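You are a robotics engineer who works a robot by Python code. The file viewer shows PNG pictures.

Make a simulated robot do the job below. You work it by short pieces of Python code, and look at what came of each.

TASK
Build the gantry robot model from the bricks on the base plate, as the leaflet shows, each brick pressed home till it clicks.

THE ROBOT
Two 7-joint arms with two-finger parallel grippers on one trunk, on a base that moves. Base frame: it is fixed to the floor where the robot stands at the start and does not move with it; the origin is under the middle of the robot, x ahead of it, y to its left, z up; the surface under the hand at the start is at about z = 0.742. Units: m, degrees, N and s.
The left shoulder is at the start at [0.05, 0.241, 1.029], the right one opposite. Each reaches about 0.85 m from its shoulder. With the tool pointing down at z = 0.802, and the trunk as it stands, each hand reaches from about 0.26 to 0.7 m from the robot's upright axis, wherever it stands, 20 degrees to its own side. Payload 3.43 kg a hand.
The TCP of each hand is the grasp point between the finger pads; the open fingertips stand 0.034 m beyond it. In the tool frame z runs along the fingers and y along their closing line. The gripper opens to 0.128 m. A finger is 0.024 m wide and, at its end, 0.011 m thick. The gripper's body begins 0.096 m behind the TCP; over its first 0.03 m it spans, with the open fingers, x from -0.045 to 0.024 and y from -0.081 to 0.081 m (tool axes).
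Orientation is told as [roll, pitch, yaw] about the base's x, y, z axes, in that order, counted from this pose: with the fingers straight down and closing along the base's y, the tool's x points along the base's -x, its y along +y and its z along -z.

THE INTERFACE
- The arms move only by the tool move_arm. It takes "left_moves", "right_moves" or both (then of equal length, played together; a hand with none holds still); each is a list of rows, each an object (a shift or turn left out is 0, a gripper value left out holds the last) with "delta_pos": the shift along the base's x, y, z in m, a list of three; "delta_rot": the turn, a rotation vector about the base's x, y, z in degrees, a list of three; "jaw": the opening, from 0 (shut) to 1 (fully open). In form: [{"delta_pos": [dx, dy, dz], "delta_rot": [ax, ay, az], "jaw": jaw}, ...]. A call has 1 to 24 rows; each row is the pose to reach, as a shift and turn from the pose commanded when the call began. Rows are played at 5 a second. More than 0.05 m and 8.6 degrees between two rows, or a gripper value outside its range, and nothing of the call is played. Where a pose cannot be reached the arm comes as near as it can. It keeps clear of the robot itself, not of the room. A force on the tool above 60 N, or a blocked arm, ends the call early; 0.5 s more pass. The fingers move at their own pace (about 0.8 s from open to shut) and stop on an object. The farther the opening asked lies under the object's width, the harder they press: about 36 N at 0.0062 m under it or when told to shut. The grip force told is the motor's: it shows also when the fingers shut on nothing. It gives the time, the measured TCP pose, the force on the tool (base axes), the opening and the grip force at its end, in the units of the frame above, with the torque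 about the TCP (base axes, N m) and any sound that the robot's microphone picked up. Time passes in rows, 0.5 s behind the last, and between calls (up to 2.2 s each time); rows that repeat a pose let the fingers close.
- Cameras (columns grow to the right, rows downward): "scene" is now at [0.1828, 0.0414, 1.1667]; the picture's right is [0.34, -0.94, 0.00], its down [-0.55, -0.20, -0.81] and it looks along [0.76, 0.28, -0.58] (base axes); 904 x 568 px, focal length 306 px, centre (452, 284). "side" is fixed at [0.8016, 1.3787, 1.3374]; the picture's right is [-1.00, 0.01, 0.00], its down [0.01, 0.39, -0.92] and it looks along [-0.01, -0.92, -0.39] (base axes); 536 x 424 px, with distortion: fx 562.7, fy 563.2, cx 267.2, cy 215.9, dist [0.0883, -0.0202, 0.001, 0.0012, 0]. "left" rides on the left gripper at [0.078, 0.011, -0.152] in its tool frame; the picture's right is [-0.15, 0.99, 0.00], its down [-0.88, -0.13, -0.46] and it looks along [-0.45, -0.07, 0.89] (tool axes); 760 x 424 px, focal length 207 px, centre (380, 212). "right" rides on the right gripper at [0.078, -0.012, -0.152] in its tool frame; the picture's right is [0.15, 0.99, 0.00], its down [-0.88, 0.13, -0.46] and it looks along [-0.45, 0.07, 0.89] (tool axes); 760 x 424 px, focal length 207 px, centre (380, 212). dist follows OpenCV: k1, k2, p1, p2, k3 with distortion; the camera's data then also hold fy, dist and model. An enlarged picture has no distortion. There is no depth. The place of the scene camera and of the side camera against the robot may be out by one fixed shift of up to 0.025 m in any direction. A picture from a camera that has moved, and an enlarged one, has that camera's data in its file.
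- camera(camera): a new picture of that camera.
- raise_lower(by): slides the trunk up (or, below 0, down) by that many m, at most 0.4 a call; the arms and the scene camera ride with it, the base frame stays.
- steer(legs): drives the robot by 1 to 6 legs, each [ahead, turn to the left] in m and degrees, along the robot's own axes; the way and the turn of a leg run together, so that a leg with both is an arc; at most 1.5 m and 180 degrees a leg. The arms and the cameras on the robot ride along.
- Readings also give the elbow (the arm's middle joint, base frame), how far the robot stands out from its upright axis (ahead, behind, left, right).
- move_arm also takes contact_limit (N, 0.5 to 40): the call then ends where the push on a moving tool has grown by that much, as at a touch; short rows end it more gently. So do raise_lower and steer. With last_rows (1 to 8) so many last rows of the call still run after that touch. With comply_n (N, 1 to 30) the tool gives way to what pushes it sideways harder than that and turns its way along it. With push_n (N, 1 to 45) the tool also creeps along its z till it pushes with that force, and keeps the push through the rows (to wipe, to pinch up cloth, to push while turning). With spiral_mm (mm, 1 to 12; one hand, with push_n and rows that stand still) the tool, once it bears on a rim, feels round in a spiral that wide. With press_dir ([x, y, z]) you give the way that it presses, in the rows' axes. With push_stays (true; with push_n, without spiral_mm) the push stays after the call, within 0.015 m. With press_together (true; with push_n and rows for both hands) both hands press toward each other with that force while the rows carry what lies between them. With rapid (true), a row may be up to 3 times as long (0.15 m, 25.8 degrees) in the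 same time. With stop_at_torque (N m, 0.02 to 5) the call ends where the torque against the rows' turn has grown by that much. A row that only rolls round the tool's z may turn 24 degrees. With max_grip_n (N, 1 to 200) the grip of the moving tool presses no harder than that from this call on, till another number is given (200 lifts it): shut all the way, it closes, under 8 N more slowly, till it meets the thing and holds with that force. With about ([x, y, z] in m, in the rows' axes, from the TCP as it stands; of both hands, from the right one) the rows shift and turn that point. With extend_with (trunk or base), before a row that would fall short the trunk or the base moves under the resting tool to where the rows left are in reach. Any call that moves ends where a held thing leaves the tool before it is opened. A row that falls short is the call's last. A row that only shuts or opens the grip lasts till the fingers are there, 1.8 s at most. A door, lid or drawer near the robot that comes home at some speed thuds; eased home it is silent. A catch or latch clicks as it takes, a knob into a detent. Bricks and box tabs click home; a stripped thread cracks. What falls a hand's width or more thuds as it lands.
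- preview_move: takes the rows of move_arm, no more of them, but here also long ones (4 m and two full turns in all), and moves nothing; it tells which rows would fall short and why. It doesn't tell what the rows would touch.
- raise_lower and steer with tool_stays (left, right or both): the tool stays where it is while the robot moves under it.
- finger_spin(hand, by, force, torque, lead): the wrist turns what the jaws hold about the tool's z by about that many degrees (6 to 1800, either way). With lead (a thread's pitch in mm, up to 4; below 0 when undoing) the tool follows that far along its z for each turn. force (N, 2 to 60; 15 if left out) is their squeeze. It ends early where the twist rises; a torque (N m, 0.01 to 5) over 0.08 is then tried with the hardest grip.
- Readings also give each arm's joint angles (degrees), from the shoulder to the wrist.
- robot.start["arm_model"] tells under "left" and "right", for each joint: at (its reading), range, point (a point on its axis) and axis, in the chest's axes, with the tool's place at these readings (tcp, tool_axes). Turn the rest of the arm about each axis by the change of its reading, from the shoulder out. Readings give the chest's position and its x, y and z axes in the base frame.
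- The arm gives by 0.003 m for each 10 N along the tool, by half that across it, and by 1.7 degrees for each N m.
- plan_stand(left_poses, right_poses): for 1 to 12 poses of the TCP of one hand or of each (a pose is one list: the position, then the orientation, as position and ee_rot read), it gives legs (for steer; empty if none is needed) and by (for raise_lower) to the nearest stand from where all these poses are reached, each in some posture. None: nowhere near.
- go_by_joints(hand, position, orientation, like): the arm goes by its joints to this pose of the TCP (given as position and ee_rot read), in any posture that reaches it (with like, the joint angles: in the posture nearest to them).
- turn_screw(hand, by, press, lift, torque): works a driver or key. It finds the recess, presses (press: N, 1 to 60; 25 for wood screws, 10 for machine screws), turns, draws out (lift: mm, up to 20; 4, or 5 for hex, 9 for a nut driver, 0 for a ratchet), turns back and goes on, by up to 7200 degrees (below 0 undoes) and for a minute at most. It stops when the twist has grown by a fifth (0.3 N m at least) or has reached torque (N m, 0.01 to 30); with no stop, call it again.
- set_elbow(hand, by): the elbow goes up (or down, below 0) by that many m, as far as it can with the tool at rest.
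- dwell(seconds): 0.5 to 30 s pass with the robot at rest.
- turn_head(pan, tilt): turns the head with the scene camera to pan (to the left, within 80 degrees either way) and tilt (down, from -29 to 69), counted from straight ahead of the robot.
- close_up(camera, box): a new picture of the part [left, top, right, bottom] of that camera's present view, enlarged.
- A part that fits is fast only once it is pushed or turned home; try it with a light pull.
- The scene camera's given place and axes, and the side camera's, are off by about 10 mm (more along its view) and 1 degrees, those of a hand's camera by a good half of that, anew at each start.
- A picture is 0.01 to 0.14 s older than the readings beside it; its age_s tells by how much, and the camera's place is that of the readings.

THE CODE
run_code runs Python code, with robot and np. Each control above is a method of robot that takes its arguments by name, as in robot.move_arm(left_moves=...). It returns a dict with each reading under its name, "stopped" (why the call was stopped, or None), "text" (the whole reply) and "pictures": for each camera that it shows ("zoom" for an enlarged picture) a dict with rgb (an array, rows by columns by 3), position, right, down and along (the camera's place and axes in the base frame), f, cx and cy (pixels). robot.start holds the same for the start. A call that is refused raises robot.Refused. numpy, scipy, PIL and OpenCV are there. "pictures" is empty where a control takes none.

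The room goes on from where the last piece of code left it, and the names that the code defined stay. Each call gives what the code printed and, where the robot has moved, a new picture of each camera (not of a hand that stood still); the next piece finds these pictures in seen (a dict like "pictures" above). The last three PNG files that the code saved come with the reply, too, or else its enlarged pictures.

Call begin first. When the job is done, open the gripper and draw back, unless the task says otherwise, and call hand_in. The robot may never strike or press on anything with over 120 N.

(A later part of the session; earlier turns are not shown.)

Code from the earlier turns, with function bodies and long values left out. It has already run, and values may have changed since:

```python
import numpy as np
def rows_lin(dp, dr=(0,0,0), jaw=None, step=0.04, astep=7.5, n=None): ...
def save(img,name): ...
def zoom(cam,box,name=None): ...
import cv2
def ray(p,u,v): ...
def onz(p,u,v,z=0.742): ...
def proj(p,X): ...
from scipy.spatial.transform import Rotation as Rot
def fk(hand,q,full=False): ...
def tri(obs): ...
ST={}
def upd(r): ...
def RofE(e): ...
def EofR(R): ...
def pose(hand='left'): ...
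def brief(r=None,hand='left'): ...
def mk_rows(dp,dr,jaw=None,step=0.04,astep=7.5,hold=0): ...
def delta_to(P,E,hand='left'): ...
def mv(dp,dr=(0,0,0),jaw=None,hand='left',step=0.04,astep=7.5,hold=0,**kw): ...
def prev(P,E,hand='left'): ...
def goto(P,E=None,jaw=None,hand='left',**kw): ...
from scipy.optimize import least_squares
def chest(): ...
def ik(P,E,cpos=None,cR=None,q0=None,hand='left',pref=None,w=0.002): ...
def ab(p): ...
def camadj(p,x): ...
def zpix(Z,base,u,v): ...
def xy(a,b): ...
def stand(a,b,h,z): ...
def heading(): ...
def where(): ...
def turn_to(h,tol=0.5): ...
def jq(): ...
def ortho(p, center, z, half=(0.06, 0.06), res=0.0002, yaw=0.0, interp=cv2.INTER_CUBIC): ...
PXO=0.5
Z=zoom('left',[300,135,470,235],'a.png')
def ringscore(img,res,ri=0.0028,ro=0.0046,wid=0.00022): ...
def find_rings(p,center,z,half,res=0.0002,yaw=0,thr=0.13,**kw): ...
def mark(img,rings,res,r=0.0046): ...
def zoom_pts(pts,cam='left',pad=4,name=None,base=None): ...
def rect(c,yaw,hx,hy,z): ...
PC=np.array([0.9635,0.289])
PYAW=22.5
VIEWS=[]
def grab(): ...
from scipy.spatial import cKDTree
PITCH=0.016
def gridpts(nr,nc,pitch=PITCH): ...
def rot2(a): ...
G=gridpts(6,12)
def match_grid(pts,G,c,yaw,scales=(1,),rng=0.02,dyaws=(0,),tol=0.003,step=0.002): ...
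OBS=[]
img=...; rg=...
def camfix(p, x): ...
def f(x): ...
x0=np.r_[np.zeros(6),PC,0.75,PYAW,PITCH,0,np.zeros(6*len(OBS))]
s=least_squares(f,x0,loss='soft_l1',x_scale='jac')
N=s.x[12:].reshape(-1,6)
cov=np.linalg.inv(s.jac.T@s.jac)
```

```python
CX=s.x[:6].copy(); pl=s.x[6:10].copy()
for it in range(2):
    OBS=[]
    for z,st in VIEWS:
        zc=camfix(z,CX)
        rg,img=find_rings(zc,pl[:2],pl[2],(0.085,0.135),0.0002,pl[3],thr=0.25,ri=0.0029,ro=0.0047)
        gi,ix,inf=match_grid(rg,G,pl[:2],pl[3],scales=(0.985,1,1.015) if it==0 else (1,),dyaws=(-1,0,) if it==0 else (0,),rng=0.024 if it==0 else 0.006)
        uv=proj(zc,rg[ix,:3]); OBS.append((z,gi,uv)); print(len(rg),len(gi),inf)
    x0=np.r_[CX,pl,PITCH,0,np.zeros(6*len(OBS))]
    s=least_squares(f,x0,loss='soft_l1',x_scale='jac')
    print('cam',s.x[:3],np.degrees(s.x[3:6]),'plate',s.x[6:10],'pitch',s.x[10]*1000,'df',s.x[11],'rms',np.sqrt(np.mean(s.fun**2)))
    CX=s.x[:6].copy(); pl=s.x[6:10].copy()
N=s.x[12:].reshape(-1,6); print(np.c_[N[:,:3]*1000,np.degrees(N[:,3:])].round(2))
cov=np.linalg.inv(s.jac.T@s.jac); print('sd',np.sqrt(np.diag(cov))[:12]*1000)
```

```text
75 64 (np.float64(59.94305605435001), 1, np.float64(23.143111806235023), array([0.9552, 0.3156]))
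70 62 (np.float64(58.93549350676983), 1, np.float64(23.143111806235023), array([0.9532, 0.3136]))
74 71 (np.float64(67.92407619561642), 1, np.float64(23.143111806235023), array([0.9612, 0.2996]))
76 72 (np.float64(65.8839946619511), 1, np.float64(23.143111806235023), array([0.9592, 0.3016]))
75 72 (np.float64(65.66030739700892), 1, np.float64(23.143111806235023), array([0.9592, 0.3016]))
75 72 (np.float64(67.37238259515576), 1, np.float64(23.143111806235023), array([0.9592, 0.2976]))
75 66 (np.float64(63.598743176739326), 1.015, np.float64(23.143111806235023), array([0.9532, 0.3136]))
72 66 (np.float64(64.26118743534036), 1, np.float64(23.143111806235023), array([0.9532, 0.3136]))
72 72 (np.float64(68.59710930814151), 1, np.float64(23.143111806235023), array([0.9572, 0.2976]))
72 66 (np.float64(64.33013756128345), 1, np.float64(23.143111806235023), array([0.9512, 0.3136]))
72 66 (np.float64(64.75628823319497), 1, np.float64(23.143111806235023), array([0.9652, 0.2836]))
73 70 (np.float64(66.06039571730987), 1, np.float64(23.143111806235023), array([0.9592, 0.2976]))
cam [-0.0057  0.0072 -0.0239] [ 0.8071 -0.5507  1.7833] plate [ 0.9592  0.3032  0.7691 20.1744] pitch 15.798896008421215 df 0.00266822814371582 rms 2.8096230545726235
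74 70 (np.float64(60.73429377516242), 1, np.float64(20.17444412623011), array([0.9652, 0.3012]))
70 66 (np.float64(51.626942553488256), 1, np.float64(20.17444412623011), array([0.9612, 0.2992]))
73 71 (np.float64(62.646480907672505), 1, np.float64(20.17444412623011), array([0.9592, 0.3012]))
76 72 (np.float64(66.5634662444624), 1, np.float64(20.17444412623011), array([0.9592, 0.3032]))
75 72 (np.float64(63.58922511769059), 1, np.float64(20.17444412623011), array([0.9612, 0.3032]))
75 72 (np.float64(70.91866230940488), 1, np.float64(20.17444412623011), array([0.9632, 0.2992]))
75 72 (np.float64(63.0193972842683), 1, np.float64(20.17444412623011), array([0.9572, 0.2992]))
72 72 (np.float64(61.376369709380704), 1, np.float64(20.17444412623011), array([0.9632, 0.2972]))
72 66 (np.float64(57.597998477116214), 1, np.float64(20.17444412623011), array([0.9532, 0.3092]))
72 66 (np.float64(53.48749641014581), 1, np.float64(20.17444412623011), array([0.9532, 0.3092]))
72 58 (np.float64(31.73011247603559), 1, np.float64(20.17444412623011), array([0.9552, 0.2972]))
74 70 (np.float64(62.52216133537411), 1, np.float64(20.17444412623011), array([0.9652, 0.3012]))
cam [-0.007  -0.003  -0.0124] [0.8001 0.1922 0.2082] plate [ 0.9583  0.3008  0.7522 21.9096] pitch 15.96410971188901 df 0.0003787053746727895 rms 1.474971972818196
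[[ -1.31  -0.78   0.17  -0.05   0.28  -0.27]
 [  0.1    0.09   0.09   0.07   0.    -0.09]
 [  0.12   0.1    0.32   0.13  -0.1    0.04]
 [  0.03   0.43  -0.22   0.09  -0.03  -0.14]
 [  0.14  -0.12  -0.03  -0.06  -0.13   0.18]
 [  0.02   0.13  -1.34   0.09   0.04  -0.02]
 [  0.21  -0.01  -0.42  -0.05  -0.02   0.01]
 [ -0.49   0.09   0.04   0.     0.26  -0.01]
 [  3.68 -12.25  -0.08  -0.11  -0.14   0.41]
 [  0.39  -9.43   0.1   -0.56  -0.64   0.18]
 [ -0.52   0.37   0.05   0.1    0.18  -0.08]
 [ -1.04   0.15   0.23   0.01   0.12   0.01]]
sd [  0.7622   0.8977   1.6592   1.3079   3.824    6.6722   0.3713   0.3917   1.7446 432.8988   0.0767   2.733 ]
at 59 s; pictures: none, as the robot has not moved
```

```python
def match_lattice(rg,G,c,yaw,**kw):
    gi,ix,inf=match_grid(rg,G,c,yaw,**kw)
    H,_=cv2.findHomography(G[gi]*1000,rg[ix,:2]*1000,0)
    T=cKDTree(rg[:,:2]*1000); best=None
    for a in(0,-1,1):
        for b in(0,-1,1):
            g=cv2.perspectiveTransform(((G+np.array([a,b])*PITCH)*1000)[None],H)[0]
            d,ix=T.query(g); ok=d<1.0
            if best is None or ok.sum()>best[0]: best=(ok.sum(),np.where(ok)[0],ix[ok],(a,b))
    return best[1],best[2],best[3]
for it in range(2):
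    OBS=[]
    for z,st in VIEWS:
        zc=camfix(z,CX)
        rg,img=find_rings(zc,pl[:2],pl[2],(0.075,0.125),0.0002,pl[3],thr=0.25,ri=0.0029,ro=0.0047)
        gi,ix,inf=match_lattice(rg,G,pl[:2],pl[3],rng=0.008)
        uv=proj(zc,rg[ix,:3]); OBS.append((z,gi,uv)); print(len(rg),len(gi),inf,end=' | ')
    x0=np.r_[CX,pl,PITCH,0,np.zeros(6*len(OBS))]
    s=least_squares(f,x0,loss='soft_l1',x_scale='jac')
    print('\ncam',s.x[:3],np.degrees(s.x[3:6]),'plate',s.x[6:10],'pitch',s.x[10]*1000,'df',s.x[11],'rms',np.sqrt(np.mean(s.fun**2)))
    CX=s.x[:6].copy(); pl=s.x[6:10].copy()
N=s.x[12:].reshape(-1,6); print(np.c_[N[:,:3]*1000,np.degrees(N[:,3:])].round(2))
cov=np.linalg.inv(s.jac.T@s.jac); print('sd',np.sqrt(np.diag(cov))[:12]*1000)
```

```text
71 66 (0, 0) | 67 62 (0, 0) | 71 67 (0, 0) | 73 69 (0, 0) | 72 71 (0, 0) | 73 72 (0, 0) | 73 72 (0, 0) | 72 72 (0, 0) | 72 72 (0, 0) | 72 72 (0, 0) | 72 72 (0, 0) | 71 69 (0, 0) | 
cam [-0.0081 -0.0041 -0.0109] [0.8338 0.1487 0.1171] plate [ 0.9586  0.2995  0.7502 21.9835] pitch 15.990127795131738 df -0.00048312958703203843 rms 0.5108878337895704
71 67 (0, 0) | 67 62 (0, 0) | 71 68 (0, 0) | 73 69 (0, 0) | 72 70 (0, 0) | 72 72 (0, 0) | 73 72 (0, 0) | 72 72 (0, 0) | 72 72 (0, 0) | 72 72 (0, 0) | 72 72 (0, 0) | 71 69 (0, 0) | 
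cam [-0.0081 -0.0041 -0.0109] [0.8393 0.1532 0.1056] plate [ 0.9586  0.2995  0.7502 21.9953] pitch 15.991461490454405 df -0.0007565314648716654 rms 0.5356102526909358
[[-0.84 -0.61  0.16 -0.06  0.26 -0.27]
 [ 0.36  0.28  0.01  0.04 -0.04 -0.1 ]
 [-0.02  0.13  0.32  0.11 -0.02  0.05]
 [-0.22 -0.05 -0.09 -0.01  0.16 -0.13]
 [ 0.03 -0.21  0.05 -0.07 -0.03  0.19]
 [ 0.26  0.13 -1.23  0.12 -0.06 -0.04]
 [ 0.27 -0.08 -0.32 -0.03 -0.04  0.01]
 [ 0.01 -0.12 -0.21 -0.04  0.05 -0.03]
 [-0.03  0.43  0.27  0.05  0.    0.41]
 [-0.06  0.04  1.12  0.03  0.05  0.12]
 [ 0.04 -0.24 -0.17 -0.07  0.01 -0.12]
 [-0.16  0.14  0.01  0.04  0.05  0.03]]
sd [  0.6385   0.7699   1.5232   1.1929   3.2512   5.5979   0.2605   0.2439   1.5983 364.3668   0.0777   2.6315]
at 59 s; pictures: none, as the robot has not moved
```

```python
def f2(y):
    x=np.r_[y[:10],PITCH,0,y[10:]]
    return f(x)
s2=least_squares(f2,np.r_[s.x[:10],s.x[12:]],loss='soft_l1',x_scale='jac')
CX=s2.x[:6].copy(); pl=s2.x[6:10].copy(); print(CX,pl)
r=goto([0.87,0.33,0.84],[0,0,22],jaw=0.25,hold=3); brief(r)
def toolpose_from_pic(p):
    # nominal mount, found from the pictures' own data
    A=np.array([p['right'],p['down'],p['along']]).T
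    U,_,Vt=np.linalg.svd(A); A=U@Vt
    R=A@MR.T; return np.array(p['position'])-R@MP,R
Ms=[];Ps=[]
for z,st in VIEWS:
    R=RofE(st['left_ee_rot']); A=np.array([z['right'],z['down'],z['along']]).T
    Ms.append(R.T@A); Ps.append(R.T@(np.array(z['position'])-st['left_position']))
MR=Rot.from_matrix(np.array(Ms)).mean().as_matrix(); MP=np.mean(Ps,0); print(MR,MP,np.std(Ps,0))
def tool2w(p,X):
    P,R=toolpose_from_pic(p); return np.atleast_2d(X)@R.T+P
def drawpts(p,X,img=None,col=(255,0,255)):
    im=(p['rgb'] if img is None else img).copy()
    for u,v in proj(p,X): cv2.circle(im,(int((u-.5)*16),int((v-.5)*16)),32,col,-1,cv2.LINE_AA,4)
    return im
z=zoom('left',[345,170,435,230]); w=ST['left_opening']/2
X=tool2w(z,[[sx*0.012,sy*w,0.034] for sx in(-1,1) for sy in(-1,1)])
save(drawpts(camfix(z,CX),X),'a.png')
```

```text
[-0.0081 -0.0041 -0.0111  0.0146  0.0027  0.0019] [ 0.9586  0.2996  0.7501 21.9944]
P [0.8682 0.3316 0.841 ] E [0.2, -0.3, 22.0] F [0.5, -0.5, 0.1] T [0.01, -0.02, -0.01] open 0.0322 gf 0.1 stop None []
[[-0.1463 -0.881  -0.4498]
 [ 0.9892 -0.1299 -0.0673]
 [ 0.0009 -0.4548  0.8906]] [ 0.0779  0.0122 -0.1522] [0.0011 0.0011 0.0007]
at 61 s; pictures: scene, left, side, a.png
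```

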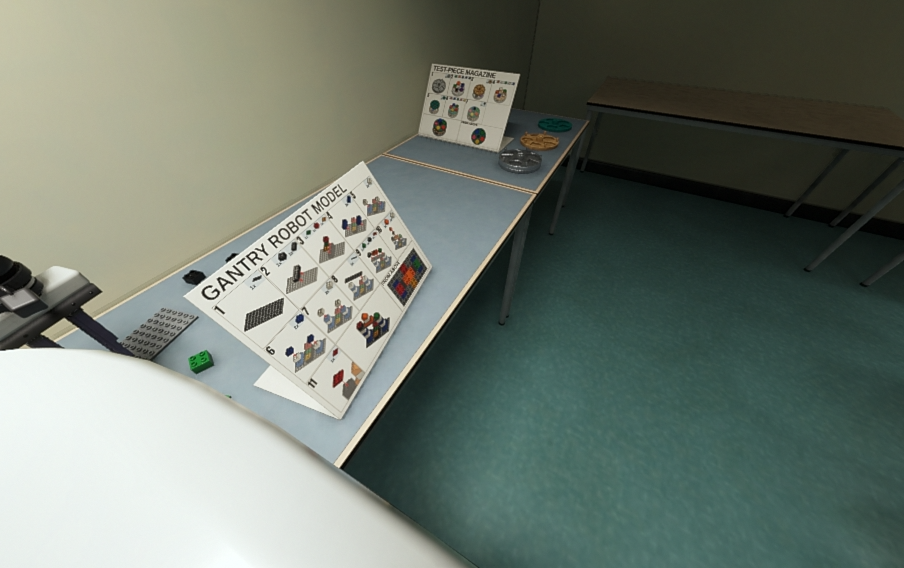

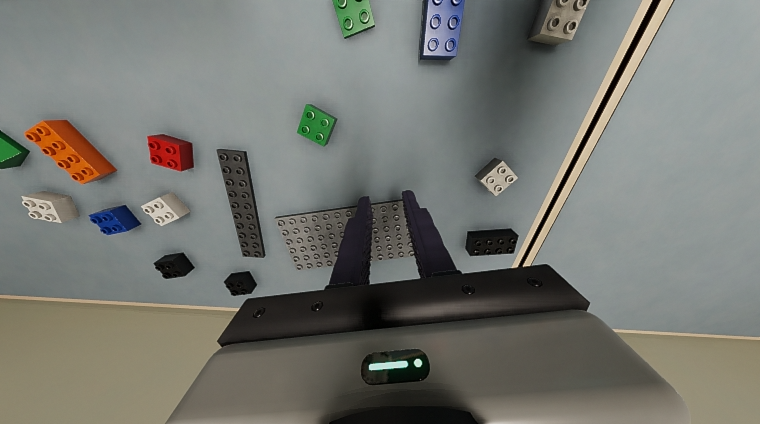

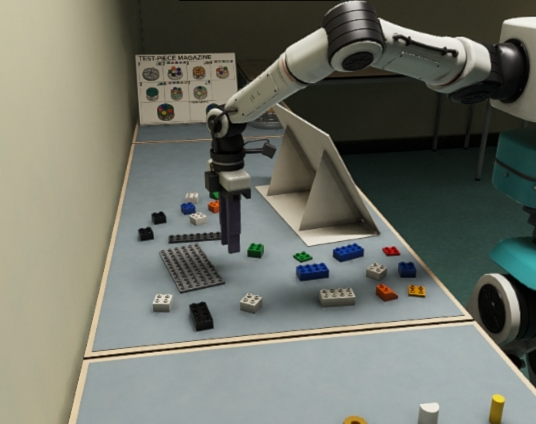

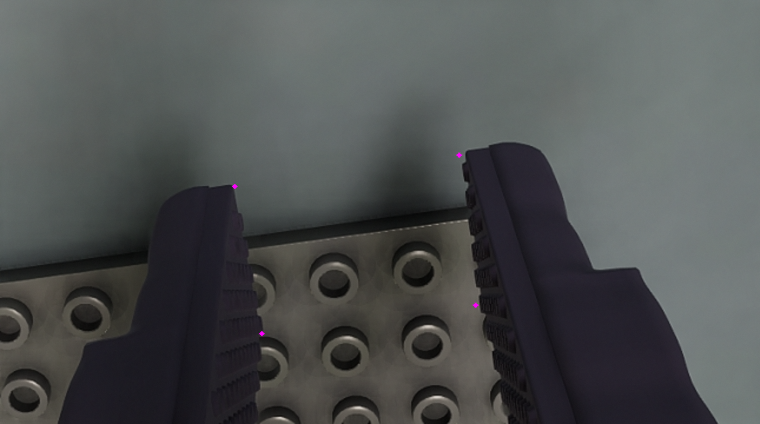

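```python
def chk(r):
    p=robot.camera(camera='left')['pictures']['left']
    R=RofE(r['left_ee_rot']); A=np.array([p['right'],p['down'],p['along']]).T
    print(r['clock'],r['left_position'],r['left_ee_rot'],'mount',R.T@(np.array(p['position'])-r['left_position'])*1000,p['position'],np.degrees(Rot.from_matrix(R.T@A@MR.T).as_rotvec()).round(2))
for i in range(2): chk(upd(robot.dwell(seconds=0.5)))
for dp in([0.03,0,0],[0,0.03,0],[-0.03,-0.03,0]):
    r=mv(dp); print('moved',dp,r['pictures']['left']['position']); chk(r)
    for i in range(2): chk(upd(robot.dwell(seconds=0.5)))
```

```text
61.0 [0.8683, 0.3315, 0.8409] [0.2, -0.3, 22.0] mount [  78.6855   11.5001 -151.3748] [0.7905 0.3119 0.9919] [0.03 0.05 0.17]
61.5 [0.8683, 0.3314, 0.8409] [0.2, -0.3, 22.0] mount [  78.686    11.4997 -151.2749] [0.7905 0.3118 0.9918] [0.04 0.05 0.18]
Traceback (most recent call last):
  File "code35", line 8, in <module>
    r=mv(dp); print('moved',dp,r['pictures']['left']['position']); chk(r)
                               ~~~~~~~~~~~~~^^^^^^^^
KeyError: 'left'
at 62 s; pictures: scene, left, side
```

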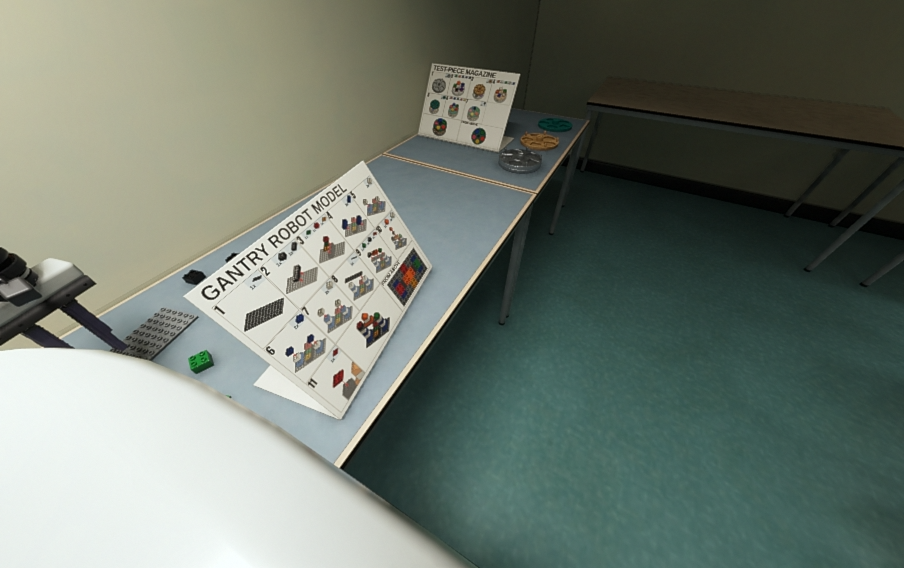

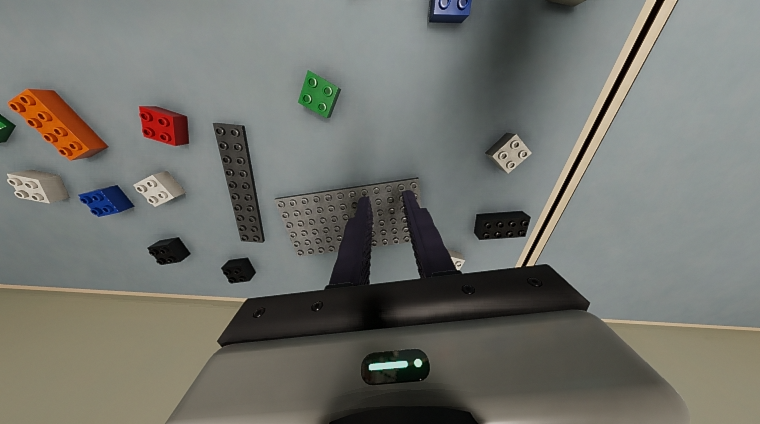

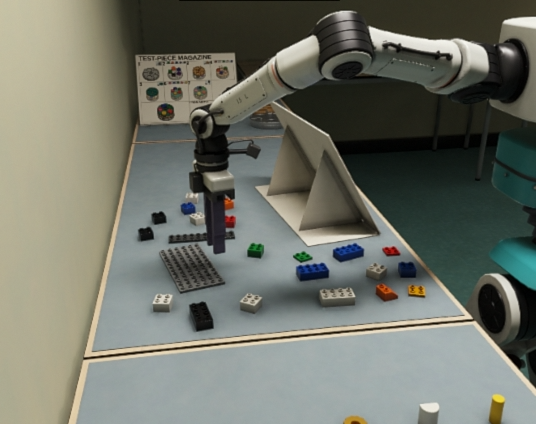

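```python
chk(upd(robot.dwell(seconds=0.5)))
for dp in([0,0.03,0],[-0.03,-0.03,0],[0.001,0,0],[0.001,0,0],[0,0.001,0],[0,0.001,0]):
    r=mv(dp); print('moved',dp); chk(r)
    chk(upd(robot.dwell(seconds=0.5)))
```

```text
62.7 [0.897, 0.3302, 0.8392] [0.2, -0.3, 21.8] mount [  76.6177   12.973  -152.7589] [0.8205 0.313  0.9916] [ 0.01 -0.11 -0.14]
moved [0, 0.03, 0]
63.3 [0.8955, 0.3598, 0.839] [0.1, -0.2, 21.7] mount [  76.4229   12.702  -152.7458] [0.8194 0.3429 0.9915] [-0.08 -0.21 -0.22]
63.8 [0.8956, 0.36, 0.8393] [0.2, -0.3, 21.8] mount [  77.8994   11.6542 -152.6702] [0.8184 0.3411 0.9916] [ 0.07 -0.03 -0.02]
moved [-0.03, -0.03, 0]
64.5 [0.8683, 0.3304, 0.8407] [0.4, -0.5, 21.9] mount [  77.218    12.9182 -152.5932] [0.791  0.3121 0.9927] [ 0.03  0.07 -0.01]
65.0 [0.8683, 0.3307, 0.8405] [0.2, -0.3, 22.0] mount [  77.3349   13.7647 -152.4599] [0.7909 0.3137 0.9926] [-0.09 -0.01  0.27]
moved [0.001, 0, 0]
65.5 [0.8693, 0.3303, 0.8411] [0.2, -0.3, 21.9] mount [  77.827    13.8113 -151.4623] [0.7914 0.3133 0.9922] [-0.05  0.01  0.1 ]
66.0 [0.8693, 0.3303, 0.8411] [0.2, -0.3, 22.0] mount [  77.8037   13.9485 -151.4617] [0.7914 0.3133 0.9922] [-0.05 -0.01  0.19]
moved [0.001, 0, 0]
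66.5 [0.8707, 0.3306, 0.8397] [0.2, -0.3, 22.0] mount [  77.1865   12.5228 -153.2635] [0.7939 0.3125 0.9926] [-0.04  0.01  0.1 ]
67.0 [0.8706, 0.3304, 0.8397] [0.2, -0.3, 22.0] mount [  77.0937   12.4854 -153.2631] [0.7939 0.3123 0.9926] [-0.03  0.01  0.11]
moved [0, 0.001, 0]
67.4 [0.871, 0.331, 0.8399] [0.2, -0.3, 22.0] mount [  77.9494   13.5804 -152.2638] [0.7931 0.3136 0.9918] [-0.1  -0.11  0.08]
67.9 [0.8711, 0.3311, 0.8399] [0.2, -0.3, 22.0] mount [  78.0421   13.6179 -152.2641] [0.7931 0.3137 0.9918] [-0.1  -0.11  0.07]
moved [0, 0.001, 0]
68.5 [0.8697, 0.3333, 0.8389] [0.2, -0.3, 22.0] mount [  78.3761   12.7855 -152.8688] [0.7917 0.315  0.9914] [ 0.01 -0.01  0.2 ]
69.0 [0.8698, 0.3333, 0.839] [0.2, -0.3, 22.0] mount [  78.3761   12.7855 -152.8688] [0.7918 0.315  0.9915] [-0.   -0.02  0.2 ]
at 69 s; pictures: scene, left, side
```

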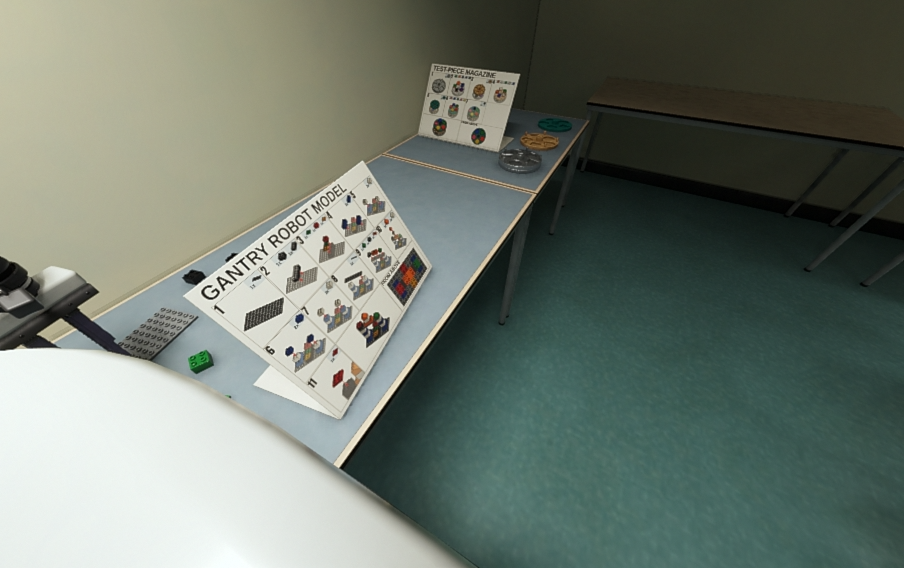

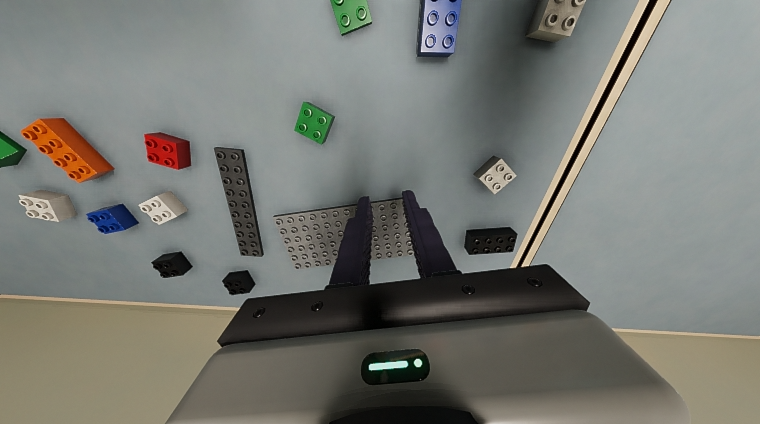

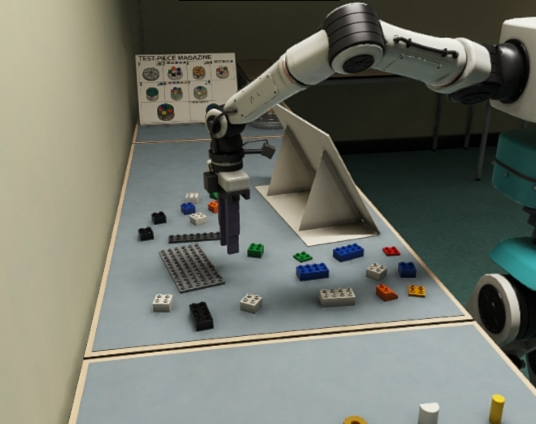

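```python
r=goto([0.845,0.32,0.795],[0,0,22]); brief(r)
r=mv([0,0,-0.03],step=0.0015,contact_limit=3); brief(r); print(r['text'])
r=upd(robot.dwell(seconds=1)); brief(r)
ZT=zoom('left',[300,150,470,260],'a.png')
ZS=zoom('side',[200,240,270,296],'b.png')
```

```text
P [0.8474 0.319  0.796 ] E [0.1, 0.2, 21.9] F [-1.3, 0.5, 0.2] T [0.0, 0.02, 0.01] open 0.0322 gf 0.1 stop None []
P [0.8458 0.3202 0.7759] E [0.1, 0.2, 22.0] F [0.4, 0.1, 0.6] T [-0.02, 0.01, 0.0] open 0.0322 gf 0.1 stop stopped in row 16 (left hand): the force on the tool changed by as much as was asked; the commanded pose now lies on the row's line, as far along as the tool got ["stopped in row 16 (left hand): the force on the tool changed by as much as was asked; the commanded pose now lies on the row's line, as far along as the tool got"]
clock: 73.5
left_position: [0.8458, 0.3202, 0.7759]
left_ee_rot: [0.1, 0.2, 22.0]
left_ft_force: [0.4, 0.1, 0.6]
left_wrist_torque: [-0.02, 0.01, 0.0]
left_opening: 0.0322
left_grasp_force: 0.1
left_joint angles: [56.9, 117.6, -106.6, 90.0, 111.1, -45.4, 65.7]
left_elbow: [0.6773, 0.4575, 1.2178]
right_position: [-0.1972, -0.0351, 1.1556]
right_ee_rot: [-0.2, 0.2, -98.7]
right_ft_force: [-0.5, 0.3, -0.1]
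right_wrist_torque: [0.02, -0.03, 0.0]
right_opening: 0.128
right_grasp_force: 0.0
right_joint angles: [169.5, 72.8, -134.6, 107.4, -60.8, 115.6, -131.2]
right_elbow: [-0.3533, 0.1792, 1.2533]
left joints allow a turn about the tool's z of: [240.0, -140.0]
trunk travel left (down, up): [-0.325, 0.076]
robot x, y, heading: [0.1651, 0.3292, -82.4]
stands out: [0.365, 0.28, 0.726, 0.601]
chest position: [0.1636, 0.3301, 1.1542]
chest axes: [[0.1296, -0.9916, 0.0], [0.9916, 0.1296, 0.0001], [-0.0001, 0.0, 1.0]]
head pan, tilt: [30.1, 44.9]
stopped in row 16 (left hand): the force on the tool changed by as much as was asked; the commanded pose now lies on the row's line, as far along as the tool got
P [0.8459 0.3202 0.7759] E [0.1, 0.2, 22.0] F [0.5, 0.0, 0.3] T [0.02, -0.03, -0.02] open 0.0322 gf 0.0 stop None []
at 75 s; pictures: scene, left, side, a.png, b.png
```

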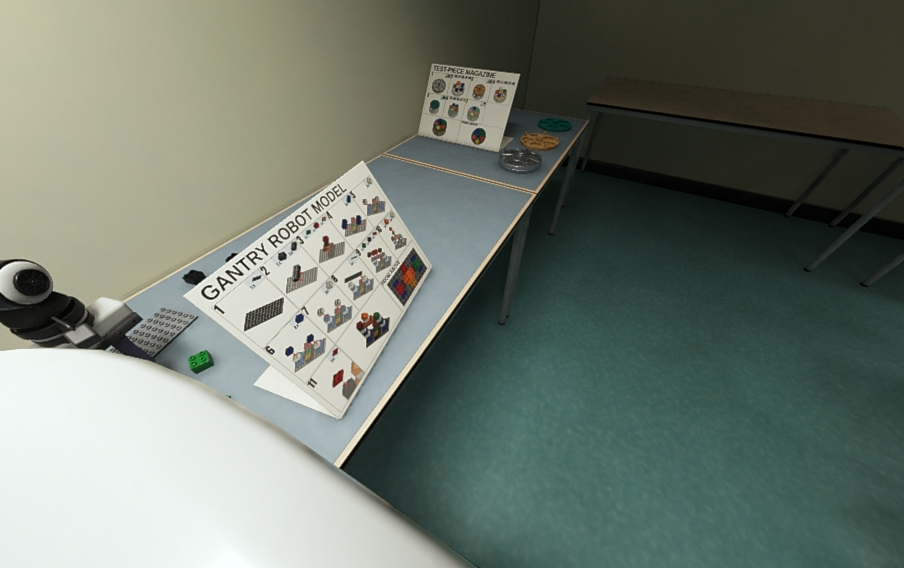

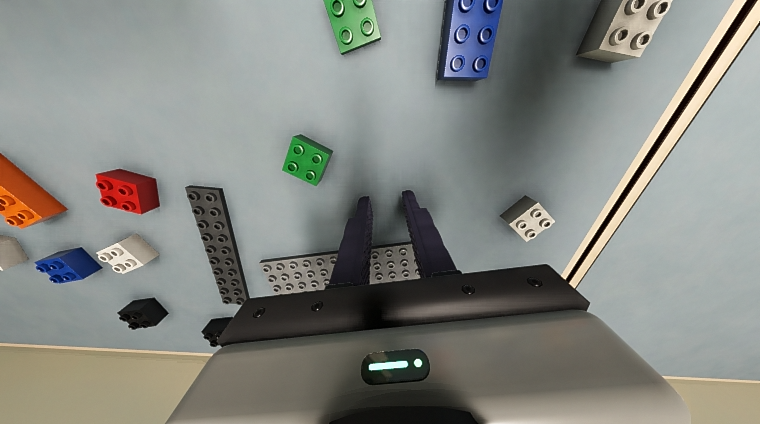

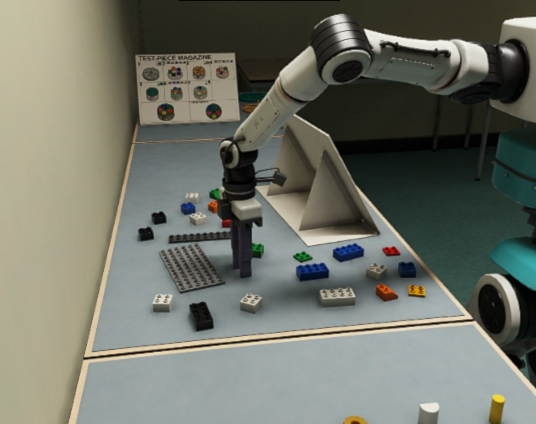

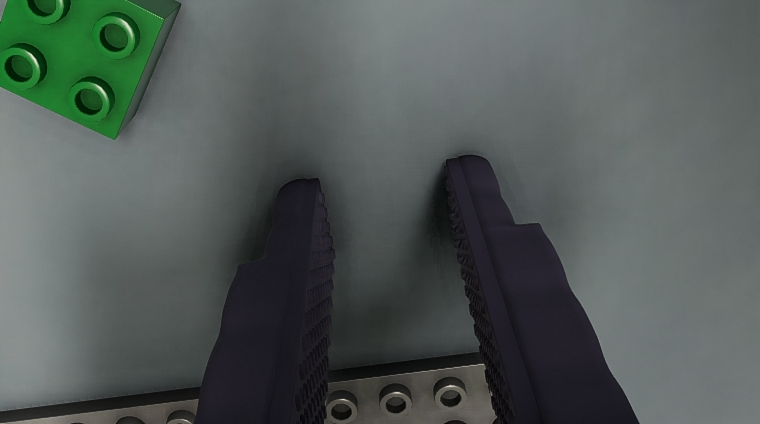

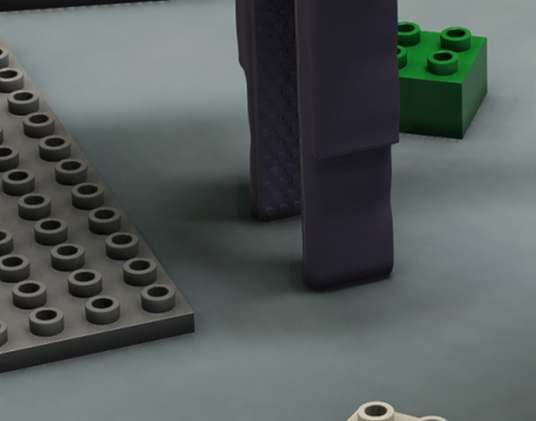

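```python
ZTAB=0.742; HB=0.0192; HP=0.0064; HS=0.0034
def f3(y):
    e=[]; X=np.c_[G@rot2(y[8]).T+y[6:8],np.full(len(G),ZTAB+HP+HS)]
    for k,(z,gi,uv) in enumerate(OBS):
        n=y[9+6*k:15+6*k]; q=camadj(camfix(z,y[:6]),n)
        e+=[((proj(q,X[gi])-uv)/0.7).ravel(),n[:3]/0.0006,n[3:]/np.radians(0.1)]
    return np.concatenate(e)
s3=least_squares(f3,np.r_[CX,pl[0],pl[1],pl[3],np.zeros(6*len(OBS))],loss='soft_l1',x_scale='jac')
CX=s3.x[:6].copy(); PL=s3.x[6:9].copy(); print(CX,np.degrees(CX[3:]),PL)
N=s3.x[9:].reshape(-1,6); print(np.c_[N[:,:3]*1000,np.degrees(N[:,3:])].round(2))
MP=np.array([0.078,0.0115,-0.152])
def shot(pts,pad=3,name=None):
    b=robot.camera(camera='left')['pictures']['left']
    z=zoom_pts(pts,pad=pad,name=name,base=camfix(b,CX))
    zc=camfix(z,CX); zc['tool']=toolpose_from_pic(z); zc['full']=camfix(b,CX)
    return zc
def studs_of(kind):
    # brick frame: x = long axis
    if kind=='2x2': return gridpts(2,2)
    if kind=='2x4': return gridpts(4,2)
    if kind=='2x10': return gridpts(10,2)
    if kind=='slope': return np.array([[0.008,0.008],[-0.008,0.008]])  # studs on the +y side, slope falls toward -y
def fit2d(g,p):
    gm,pm=g.mean(0),p.mean(0); H=(g-gm).T@(p-pm); a=np.degrees(np.arctan2(H[0,1]-H[1,0],H[0,0]+H[1,1]))
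    c=pm-rot2(a)@gm; res=np.linalg.norm(g@rot2(a).T+c-p,axis=1)
    sc=np.sum((p-pm)*((g-gm)@rot2(a).T))/np.sum((g-gm)**2)
    return c,a,res,sc
def locate(kind,c0,h,yaw0=0,yrng=90,name='a.png',zc=None,thr=0.2,rng=0.014):
    g=studs_of(kind); zt=ZTAB+h+HS; L=np.abs(g).max()+0.034
    if zc is None: zc=shot(rect(c0,0,L,L,zt))
    rg,img=find_rings(zc,c0,zt,(L,L),0.00015,0,thr=thr,ri=0.0029,ro=0.0047)
    rg=rg[np.argsort(-rg[:,3])][:len(g)+6]
    best=None; T=cKDTree(rg[:,:2])
    for yw in np.arange(yaw0-yrng/2,yaw0+yrng/2+1e-6,2 if kind!='2x10' else 0.7):
        gg=g@rot2(yw).T
        for k in range(len(g)):
            for o in rg:
                c=o[:2]-gg[k]
                if np.linalg.norm(c-c0[:2])>rng*1.5: continue
                d,ix=T.query(gg+c); sc=(np.maximum(0,1-(d/0.002)**2)*rg[ix,3]).sum()
                if best is None or sc>best[0]: best=(sc,d,ix)
    sc,d,ix=best; ok=d<0.002
    c,a,res,scl=fit2d(g[ok],rg[ix[ok],:2])
    print(f'locate {kind}: c',c,'yaw %.2f'%a,'n',ok.sum(),'res %.2fmm'%(res.max()*1000),'scale %.4f'%scl,'scores',rg[ix[ok],3].round(2))
    if name:
        im=(np.power(img/255.,0.6)*255).astype(np.uint8); save(mark(im,rg[ix[ok]],0.00015),name)
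    return c,a
r=mv([0,0,0.05],jaw=0.45); brief(r)
k24=np.array([0.912,0.492])
r=goto([k24[0],k24[1],0.825],[0,0,-75],hold=2); brief(r); jq()
c,a=locate('2x4',k24,HB,yaw0=-75,yrng=60)
```

```text
[-0.0083 -0.0033 -0.0126  0.0146  0.0038  0.0003] [0.8387 0.2201 0.0173] [ 0.9585  0.2996 22.1076]
[[-1.44 -0.97  0.01 -0.    0.14 -0.26]
 [ 0.54  0.46  0.1  -0.01  0.   -0.1 ]
 [-0.01  0.32  0.45  0.06 -0.01  0.05]
 [-0.53 -0.1  -0.12  0.01  0.07 -0.13]
 [ 0.13 -0.51  0.11 -0.03 -0.03  0.2 ]
 [ 0.53  0.34 -1.12  0.08 -0.02 -0.03]
 [ 0.7  -0.08 -0.29 -0.01 -0.05  0.02]
 [-0.06 -0.21 -0.26 -0.03  0.04 -0.02]
 [-0.06  0.61  0.29  0.02  0.01  0.41]
 [-0.17  0.06  1.38  0.05  0.05  0.13]
 [ 0.17 -0.21 -0.12 -0.02 -0.01 -0.11]
 [-0.34  0.04 -0.01 -0.01  0.01  0.03]]
P [0.8447 0.321  0.8256] E [0.1, 0.2, 22.0] F [-0.2, -0.2, -0.3] T [0.01, 0.02, -0.05] open 0.0582 gf 0.1 stop None []
P [0.9136 0.4902 0.8238] E [0.1, -0.2, -75.3] F [0.2, -0.3, 0.4] T [-0.01, 0.01, -0.01] open 0.0582 gf 0.0 stop None []
q [81.1, 128.9, -113.5, 62.1, 110.8, -66.4, -65.1] elbow [0.216  0.0052] 1.1741
locate 2x4: c [0.9169 0.5024] yaw -71.90 n 8 res 1.12mm scale 1.0106 scores [0.45 0.45 0.35 0.43 0.33 0.39 0.31 0.35]
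at 79 s; pictures: scene, left, side, a.png
```

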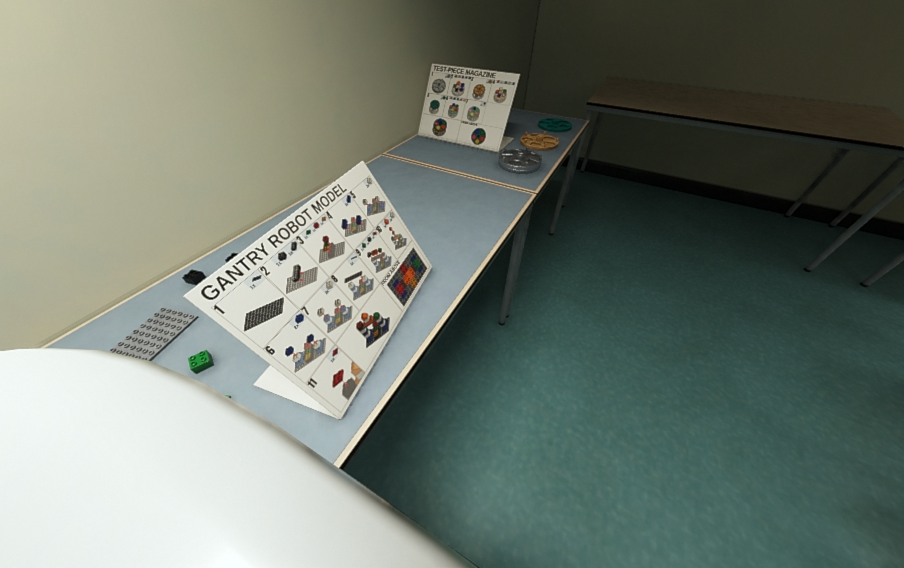

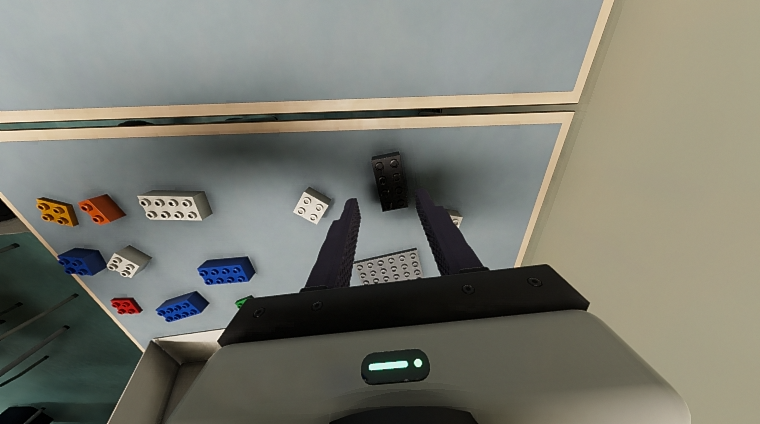

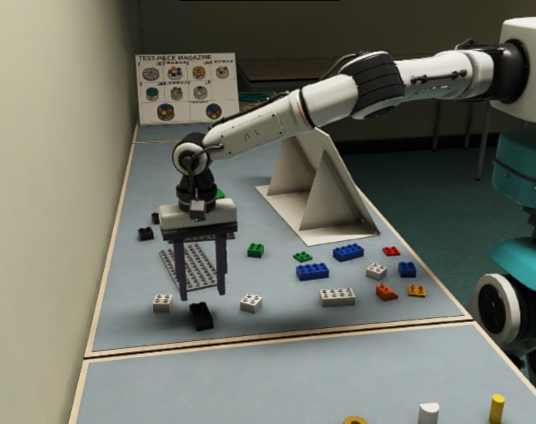

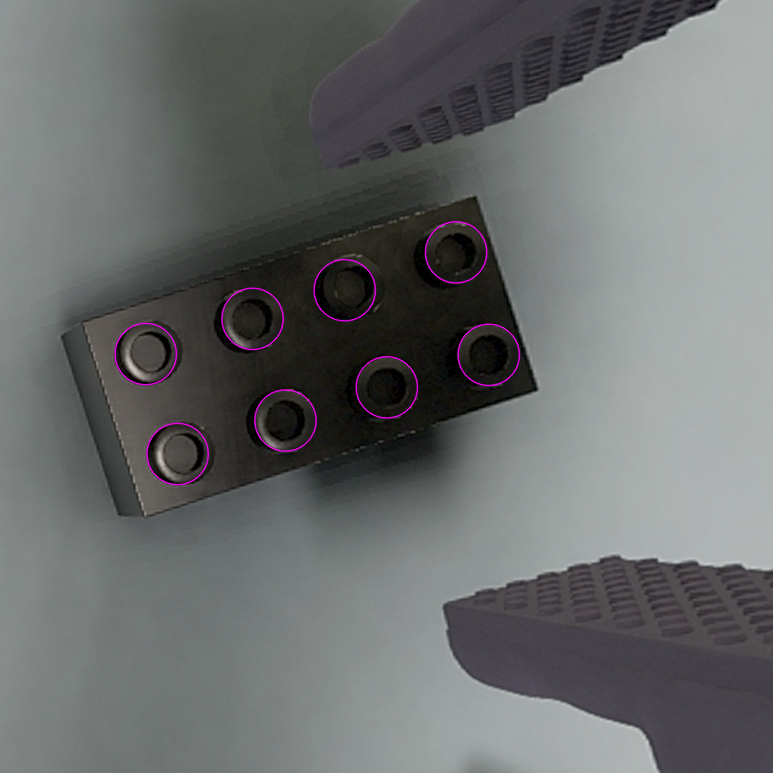

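```python
def to_grasp(kind,c0,h,yaw,yrng=10,ztcp=None,name='a.png'):
    # relative step from one picture: brick pose minus tool pose
    L=np.abs(studs_of(kind)).max()+0.034
    zc=shot(rect(c0,0,L,L,ZTAB+h+HS))
    c,a=locate(kind,c0,h,yaw,yrng,name,zc)
    P,R=zc['tool']; z=0.5*(P[2]+ST['left_position'][2])
    dr=np.degrees(Rot.from_matrix(RofE([0,0,a])@R.T).as_rotvec())
    return np.array([c[0]-P[0],c[1]-P[1],ztcp-z]),dr,c,a
dp,dr,c,a=to_grasp('2x4',c,HB,a,ztcp=0.805); print(dp,dr)
r=mv(dp,dr,jaw=0.40,hold=1); brief(r)
dp,dr,c,a=to_grasp('2x4',c,HB,a,ztcp=0.782); print(dp,dr)
r=mv(dp,dr,step=0.005,contact_limit=6); brief(r)
z=shot(rect(c,a,0.045,0.04,0.76),name='b.png')
```

```text
locate 2x4: c [0.9169 0.5024] yaw -71.94 n 8 res 0.90mm scale 1.0175 scores [0.45 0.45 0.35 0.43 0.29 0.38 0.31 0.32]
[ 0.0036  0.0112 -0.019 ] [0.2952 0.1447 3.3577]
P [0.9161 0.5025 0.8058] E [-0.3, 0.3, -71.8] F [-0.6, 0.0, -0.1] T [-0.02, -0.04, 0.0] open 0.0512 gf 0.0 stop None []
locate 2x4: c [0.9152 0.502 ] yaw -72.08 n 8 res 0.93mm scale 1.0186 scores [0.37 0.34 0.31 0.35 0.34 0.34 0.34 0.38]
[ 0.0006  0.0005 -0.0235] [-0.0668 -0.1389 -0.3521]
P [0.9179 0.5036 0.7816] E [-0.2, 0.3, -71.8] F [-0.9, 0.4, 0.0] T [-0.02, -0.04, -0.02] open 0.0512 gf 0.1 stop None []
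at 81 s; pictures: scene, left, side, a.png, b.png
```

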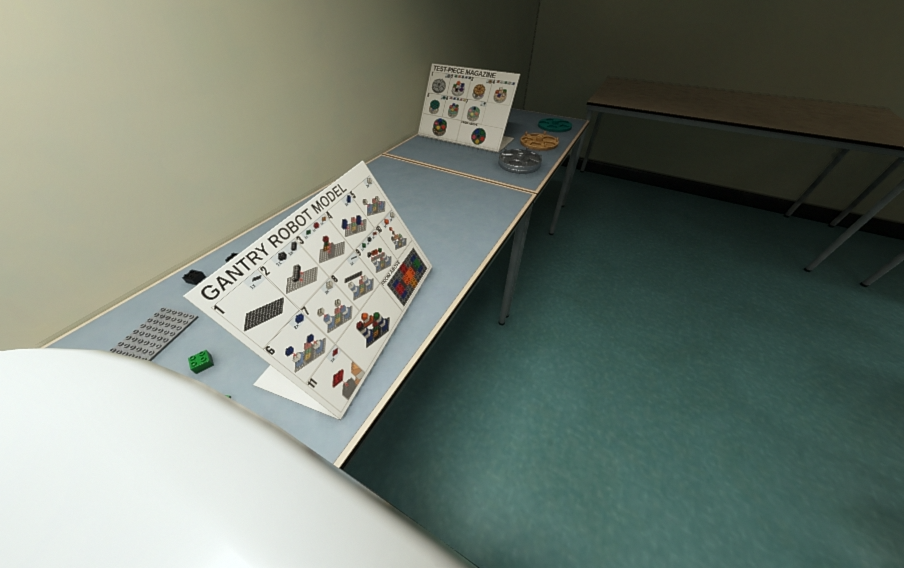

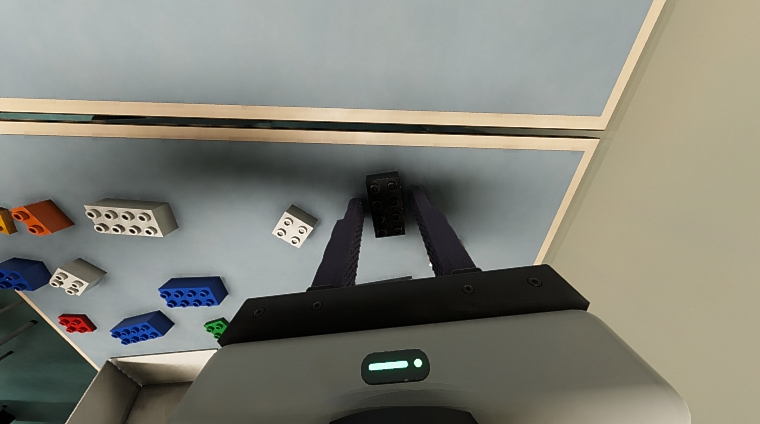

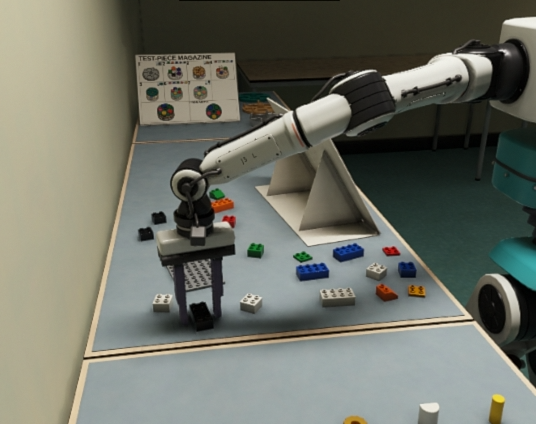

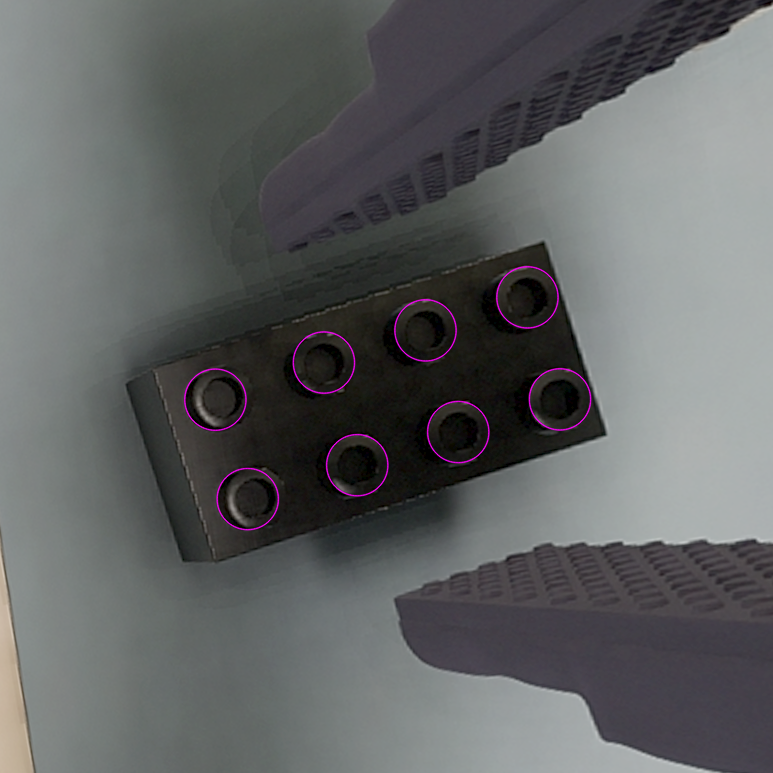

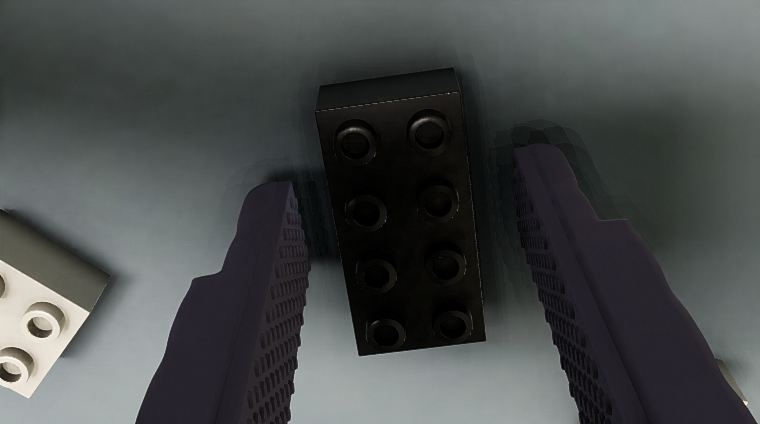

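```python
ZPRE=z
r=mv([0,0,0],jaw=0.0,hold=2); brief(r)
r=mv([0,0,0.05],step=0.02,hold=1); brief(r)
from scipy.optimize import minimize
from scipy.ndimage import map_coordinates
DIM={'2x2':(0.032,0.032),'2x4':(0.064,0.032),'2x10':(0.160,0.032),'slope':(0.032,0.032)}
GAP=0.0002
def edge_model(kind,h,hs=None,ri=0.0029,ro=0.0047,gap=None):
    hs=HS if hs is None else hs; gap=GAP if gap is None else gap
    lx,ly=DIM[kind]; hx,hy=lx/2-gap,ly/2-gap; P=[];T=[];W=[];L=[]
    for sx,sy in studs_of(kind):
        for k,rr in enumerate((ri,ro)):
            for t in np.linspace(0,2*np.pi,28,endpoint=False):
                P.append([sx+rr*np.cos(t),sy+rr*np.sin(t),h+hs]);T.append([-np.sin(t),np.cos(t),0]);W.append(1.);L.append(k)
    def line(p,q,w,lab):
        p,q=np.array(p),np.array(q); n=max(3,int(np.linalg.norm(q-p)/0.0007))
        for t in np.linspace(0.04,0.96,n): P.append(p+(q-p)*t);T.append((q-p)/np.linalg.norm(q-p));W.append(w);L.append(lab)
    y0=0 if kind=='slope' else -hy
    line([-hx,y0,h],[-hx,hy,h],1.,2);line([hx,y0,h],[hx,hy,h],1.,3)
    line([-hx,hy,h],[hx,hy,h],0.6,4);line([-hx,y0,h],[hx,y0,h],0.6,4)
    return np.array(P),np.array(T),np.array(W),np.array(L),line,(P,T,W,L),(hx,hy)
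def tensor(p,sig):
    g=np.sqrt(p['rgb'].astype(np.float32)+4); g=cv2.GaussianBlur(g,(0,0),sig); Jxx=Jxy=Jyy=0
    for c in range(3):
        gx=cv2.Sobel(g[...,c],cv2.CV_32F,1,0,ksize=3); gy=cv2.Sobel(g[...,c],cv2.CV_32F,0,1,ksize=3)
        Jxx=Jxx+gx*gx;Jxy=Jxy+gx*gy;Jyy=Jyy+gy*gy
    m=np.sqrt(Jxx+Jyy); loc=cv2.GaussianBlur(m,(0,0),12)
    nrm=(m+1e-3)*(m+3*loc+0.3)
    return (Jxx-Jyy)/nrm,2*Jxy/nrm
def escore(p,ten,Pw,Tw):
    uv=proj(p,Pw); d=proj(p,Pw+Tw*1e-4)-uv; d/=np.linalg.norm(d,axis=1)[:,None]
    nx,ny=-d[:,1],d[:,0]; co=[uv[:,1]-PXO,uv[:,0]-PXO]
    return map_coordinates(ten[0],co,order=1)*(nx*nx-ny*ny)+map_coordinates(ten[1],co,order=1)*2*nx*ny
def full_model(kind,h,camloc,**kw):
    _,_,_,_,line,(P,T,W,L),(hx,hy)=edge_model(kind,h,**kw)
    for sx in(-1,1):
        if camloc[0]*sx>hx+0.005:
            line([sx*hx,-hy,0],[sx*hx,hy,0],1.5,5)
    return np.array(P),np.array(T),np.array(W),np.array(L)
def draw_model(p,Pw,name,gamma=0.6,sc=1):
    im=(np.power(p['rgb']/255.,gamma)*255).astype(np.uint8)
    if sc!=1: im=cv2.resize(im,None,fx=sc,fy=sc,interpolation=cv2.INTER_CUBIC)
    for u,v in proj(p,Pw)*sc: cv2.circle(im,(int((u-.5)*16),int((v-.5)*16)),10,(255,0,255),-1,cv2.LINE_AA,4)
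    save(im,name)
# dimension check on the picture taken before the grip
p=ZPRE; ten=tensor(p,1.2)
def mk(x):
    R=Rot.from_euler('z',x[3],degrees=True).as_matrix(); t=np.array([x[0],x[1],x[2]])/1000
    P,T,W,L=full_model('2x4',x[4]/1000,np.array([-0.08,0,0.15]),hs=x[5]/1000,ri=x[6]/1000,ro=x[7]/1000)
    return P@R.T+t,T@R.T,W
def cost(x):
    Pw,Tw,W=mk(x); return -(escore(p,ten,Pw,Tw)*W).sum()/W.sum()
c2,a2=locate('2x4',c,HB,a,10,None,p)
x=np.array([c2[0]*1000,c2[1]*1000,742,a2,19.2,3.4,2.9,4.7])
for sig in(3,1.2):
    ten=tensor(p,sig)
    o=minimize(cost,x,method='Powell',options=dict(xtol=1e-2,ftol=1e-5,direc=np.eye(8)*0.3)); x=o.x; print(x,o.fun)
draw_model(p,mk(x)[0],'a.png',sc=1.5)
```

```text
P [0.9182 0.5034 0.7813] E [-0.2, 0.3, -71.8] F [-0.3, 0.8, -0.6] T [-0.02, 0.0, 0.01] open 0.0303 gf 36.1 stop None []
P [0.9163 0.501  0.832 ] E [-0.3, 0.3, -71.8] F [-0.5, 0.1, 1.2] T [0.03, 0.01, -0.01] open 0.0303 gf 35.8 stop None []
locate 2x4: c [0.9173 0.5025] yaw -72.08 n 8 res 0.13mm scale 1.0035 scores [0.35 0.37 0.31 0.4  0.34 0.37 0.38 0.4 ]
[917.2661 502.7505 741.549  -72.1522  18.9604   4.8077   2.9061   4.7097] -0.27339939072243735
[917.3447 502.5836 741.5171 -72.0164  18.9263   4.1754   3.0311   4.6143] -0.38402739553386056
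at 84 s; pictures: scene, left, side, a.png
```

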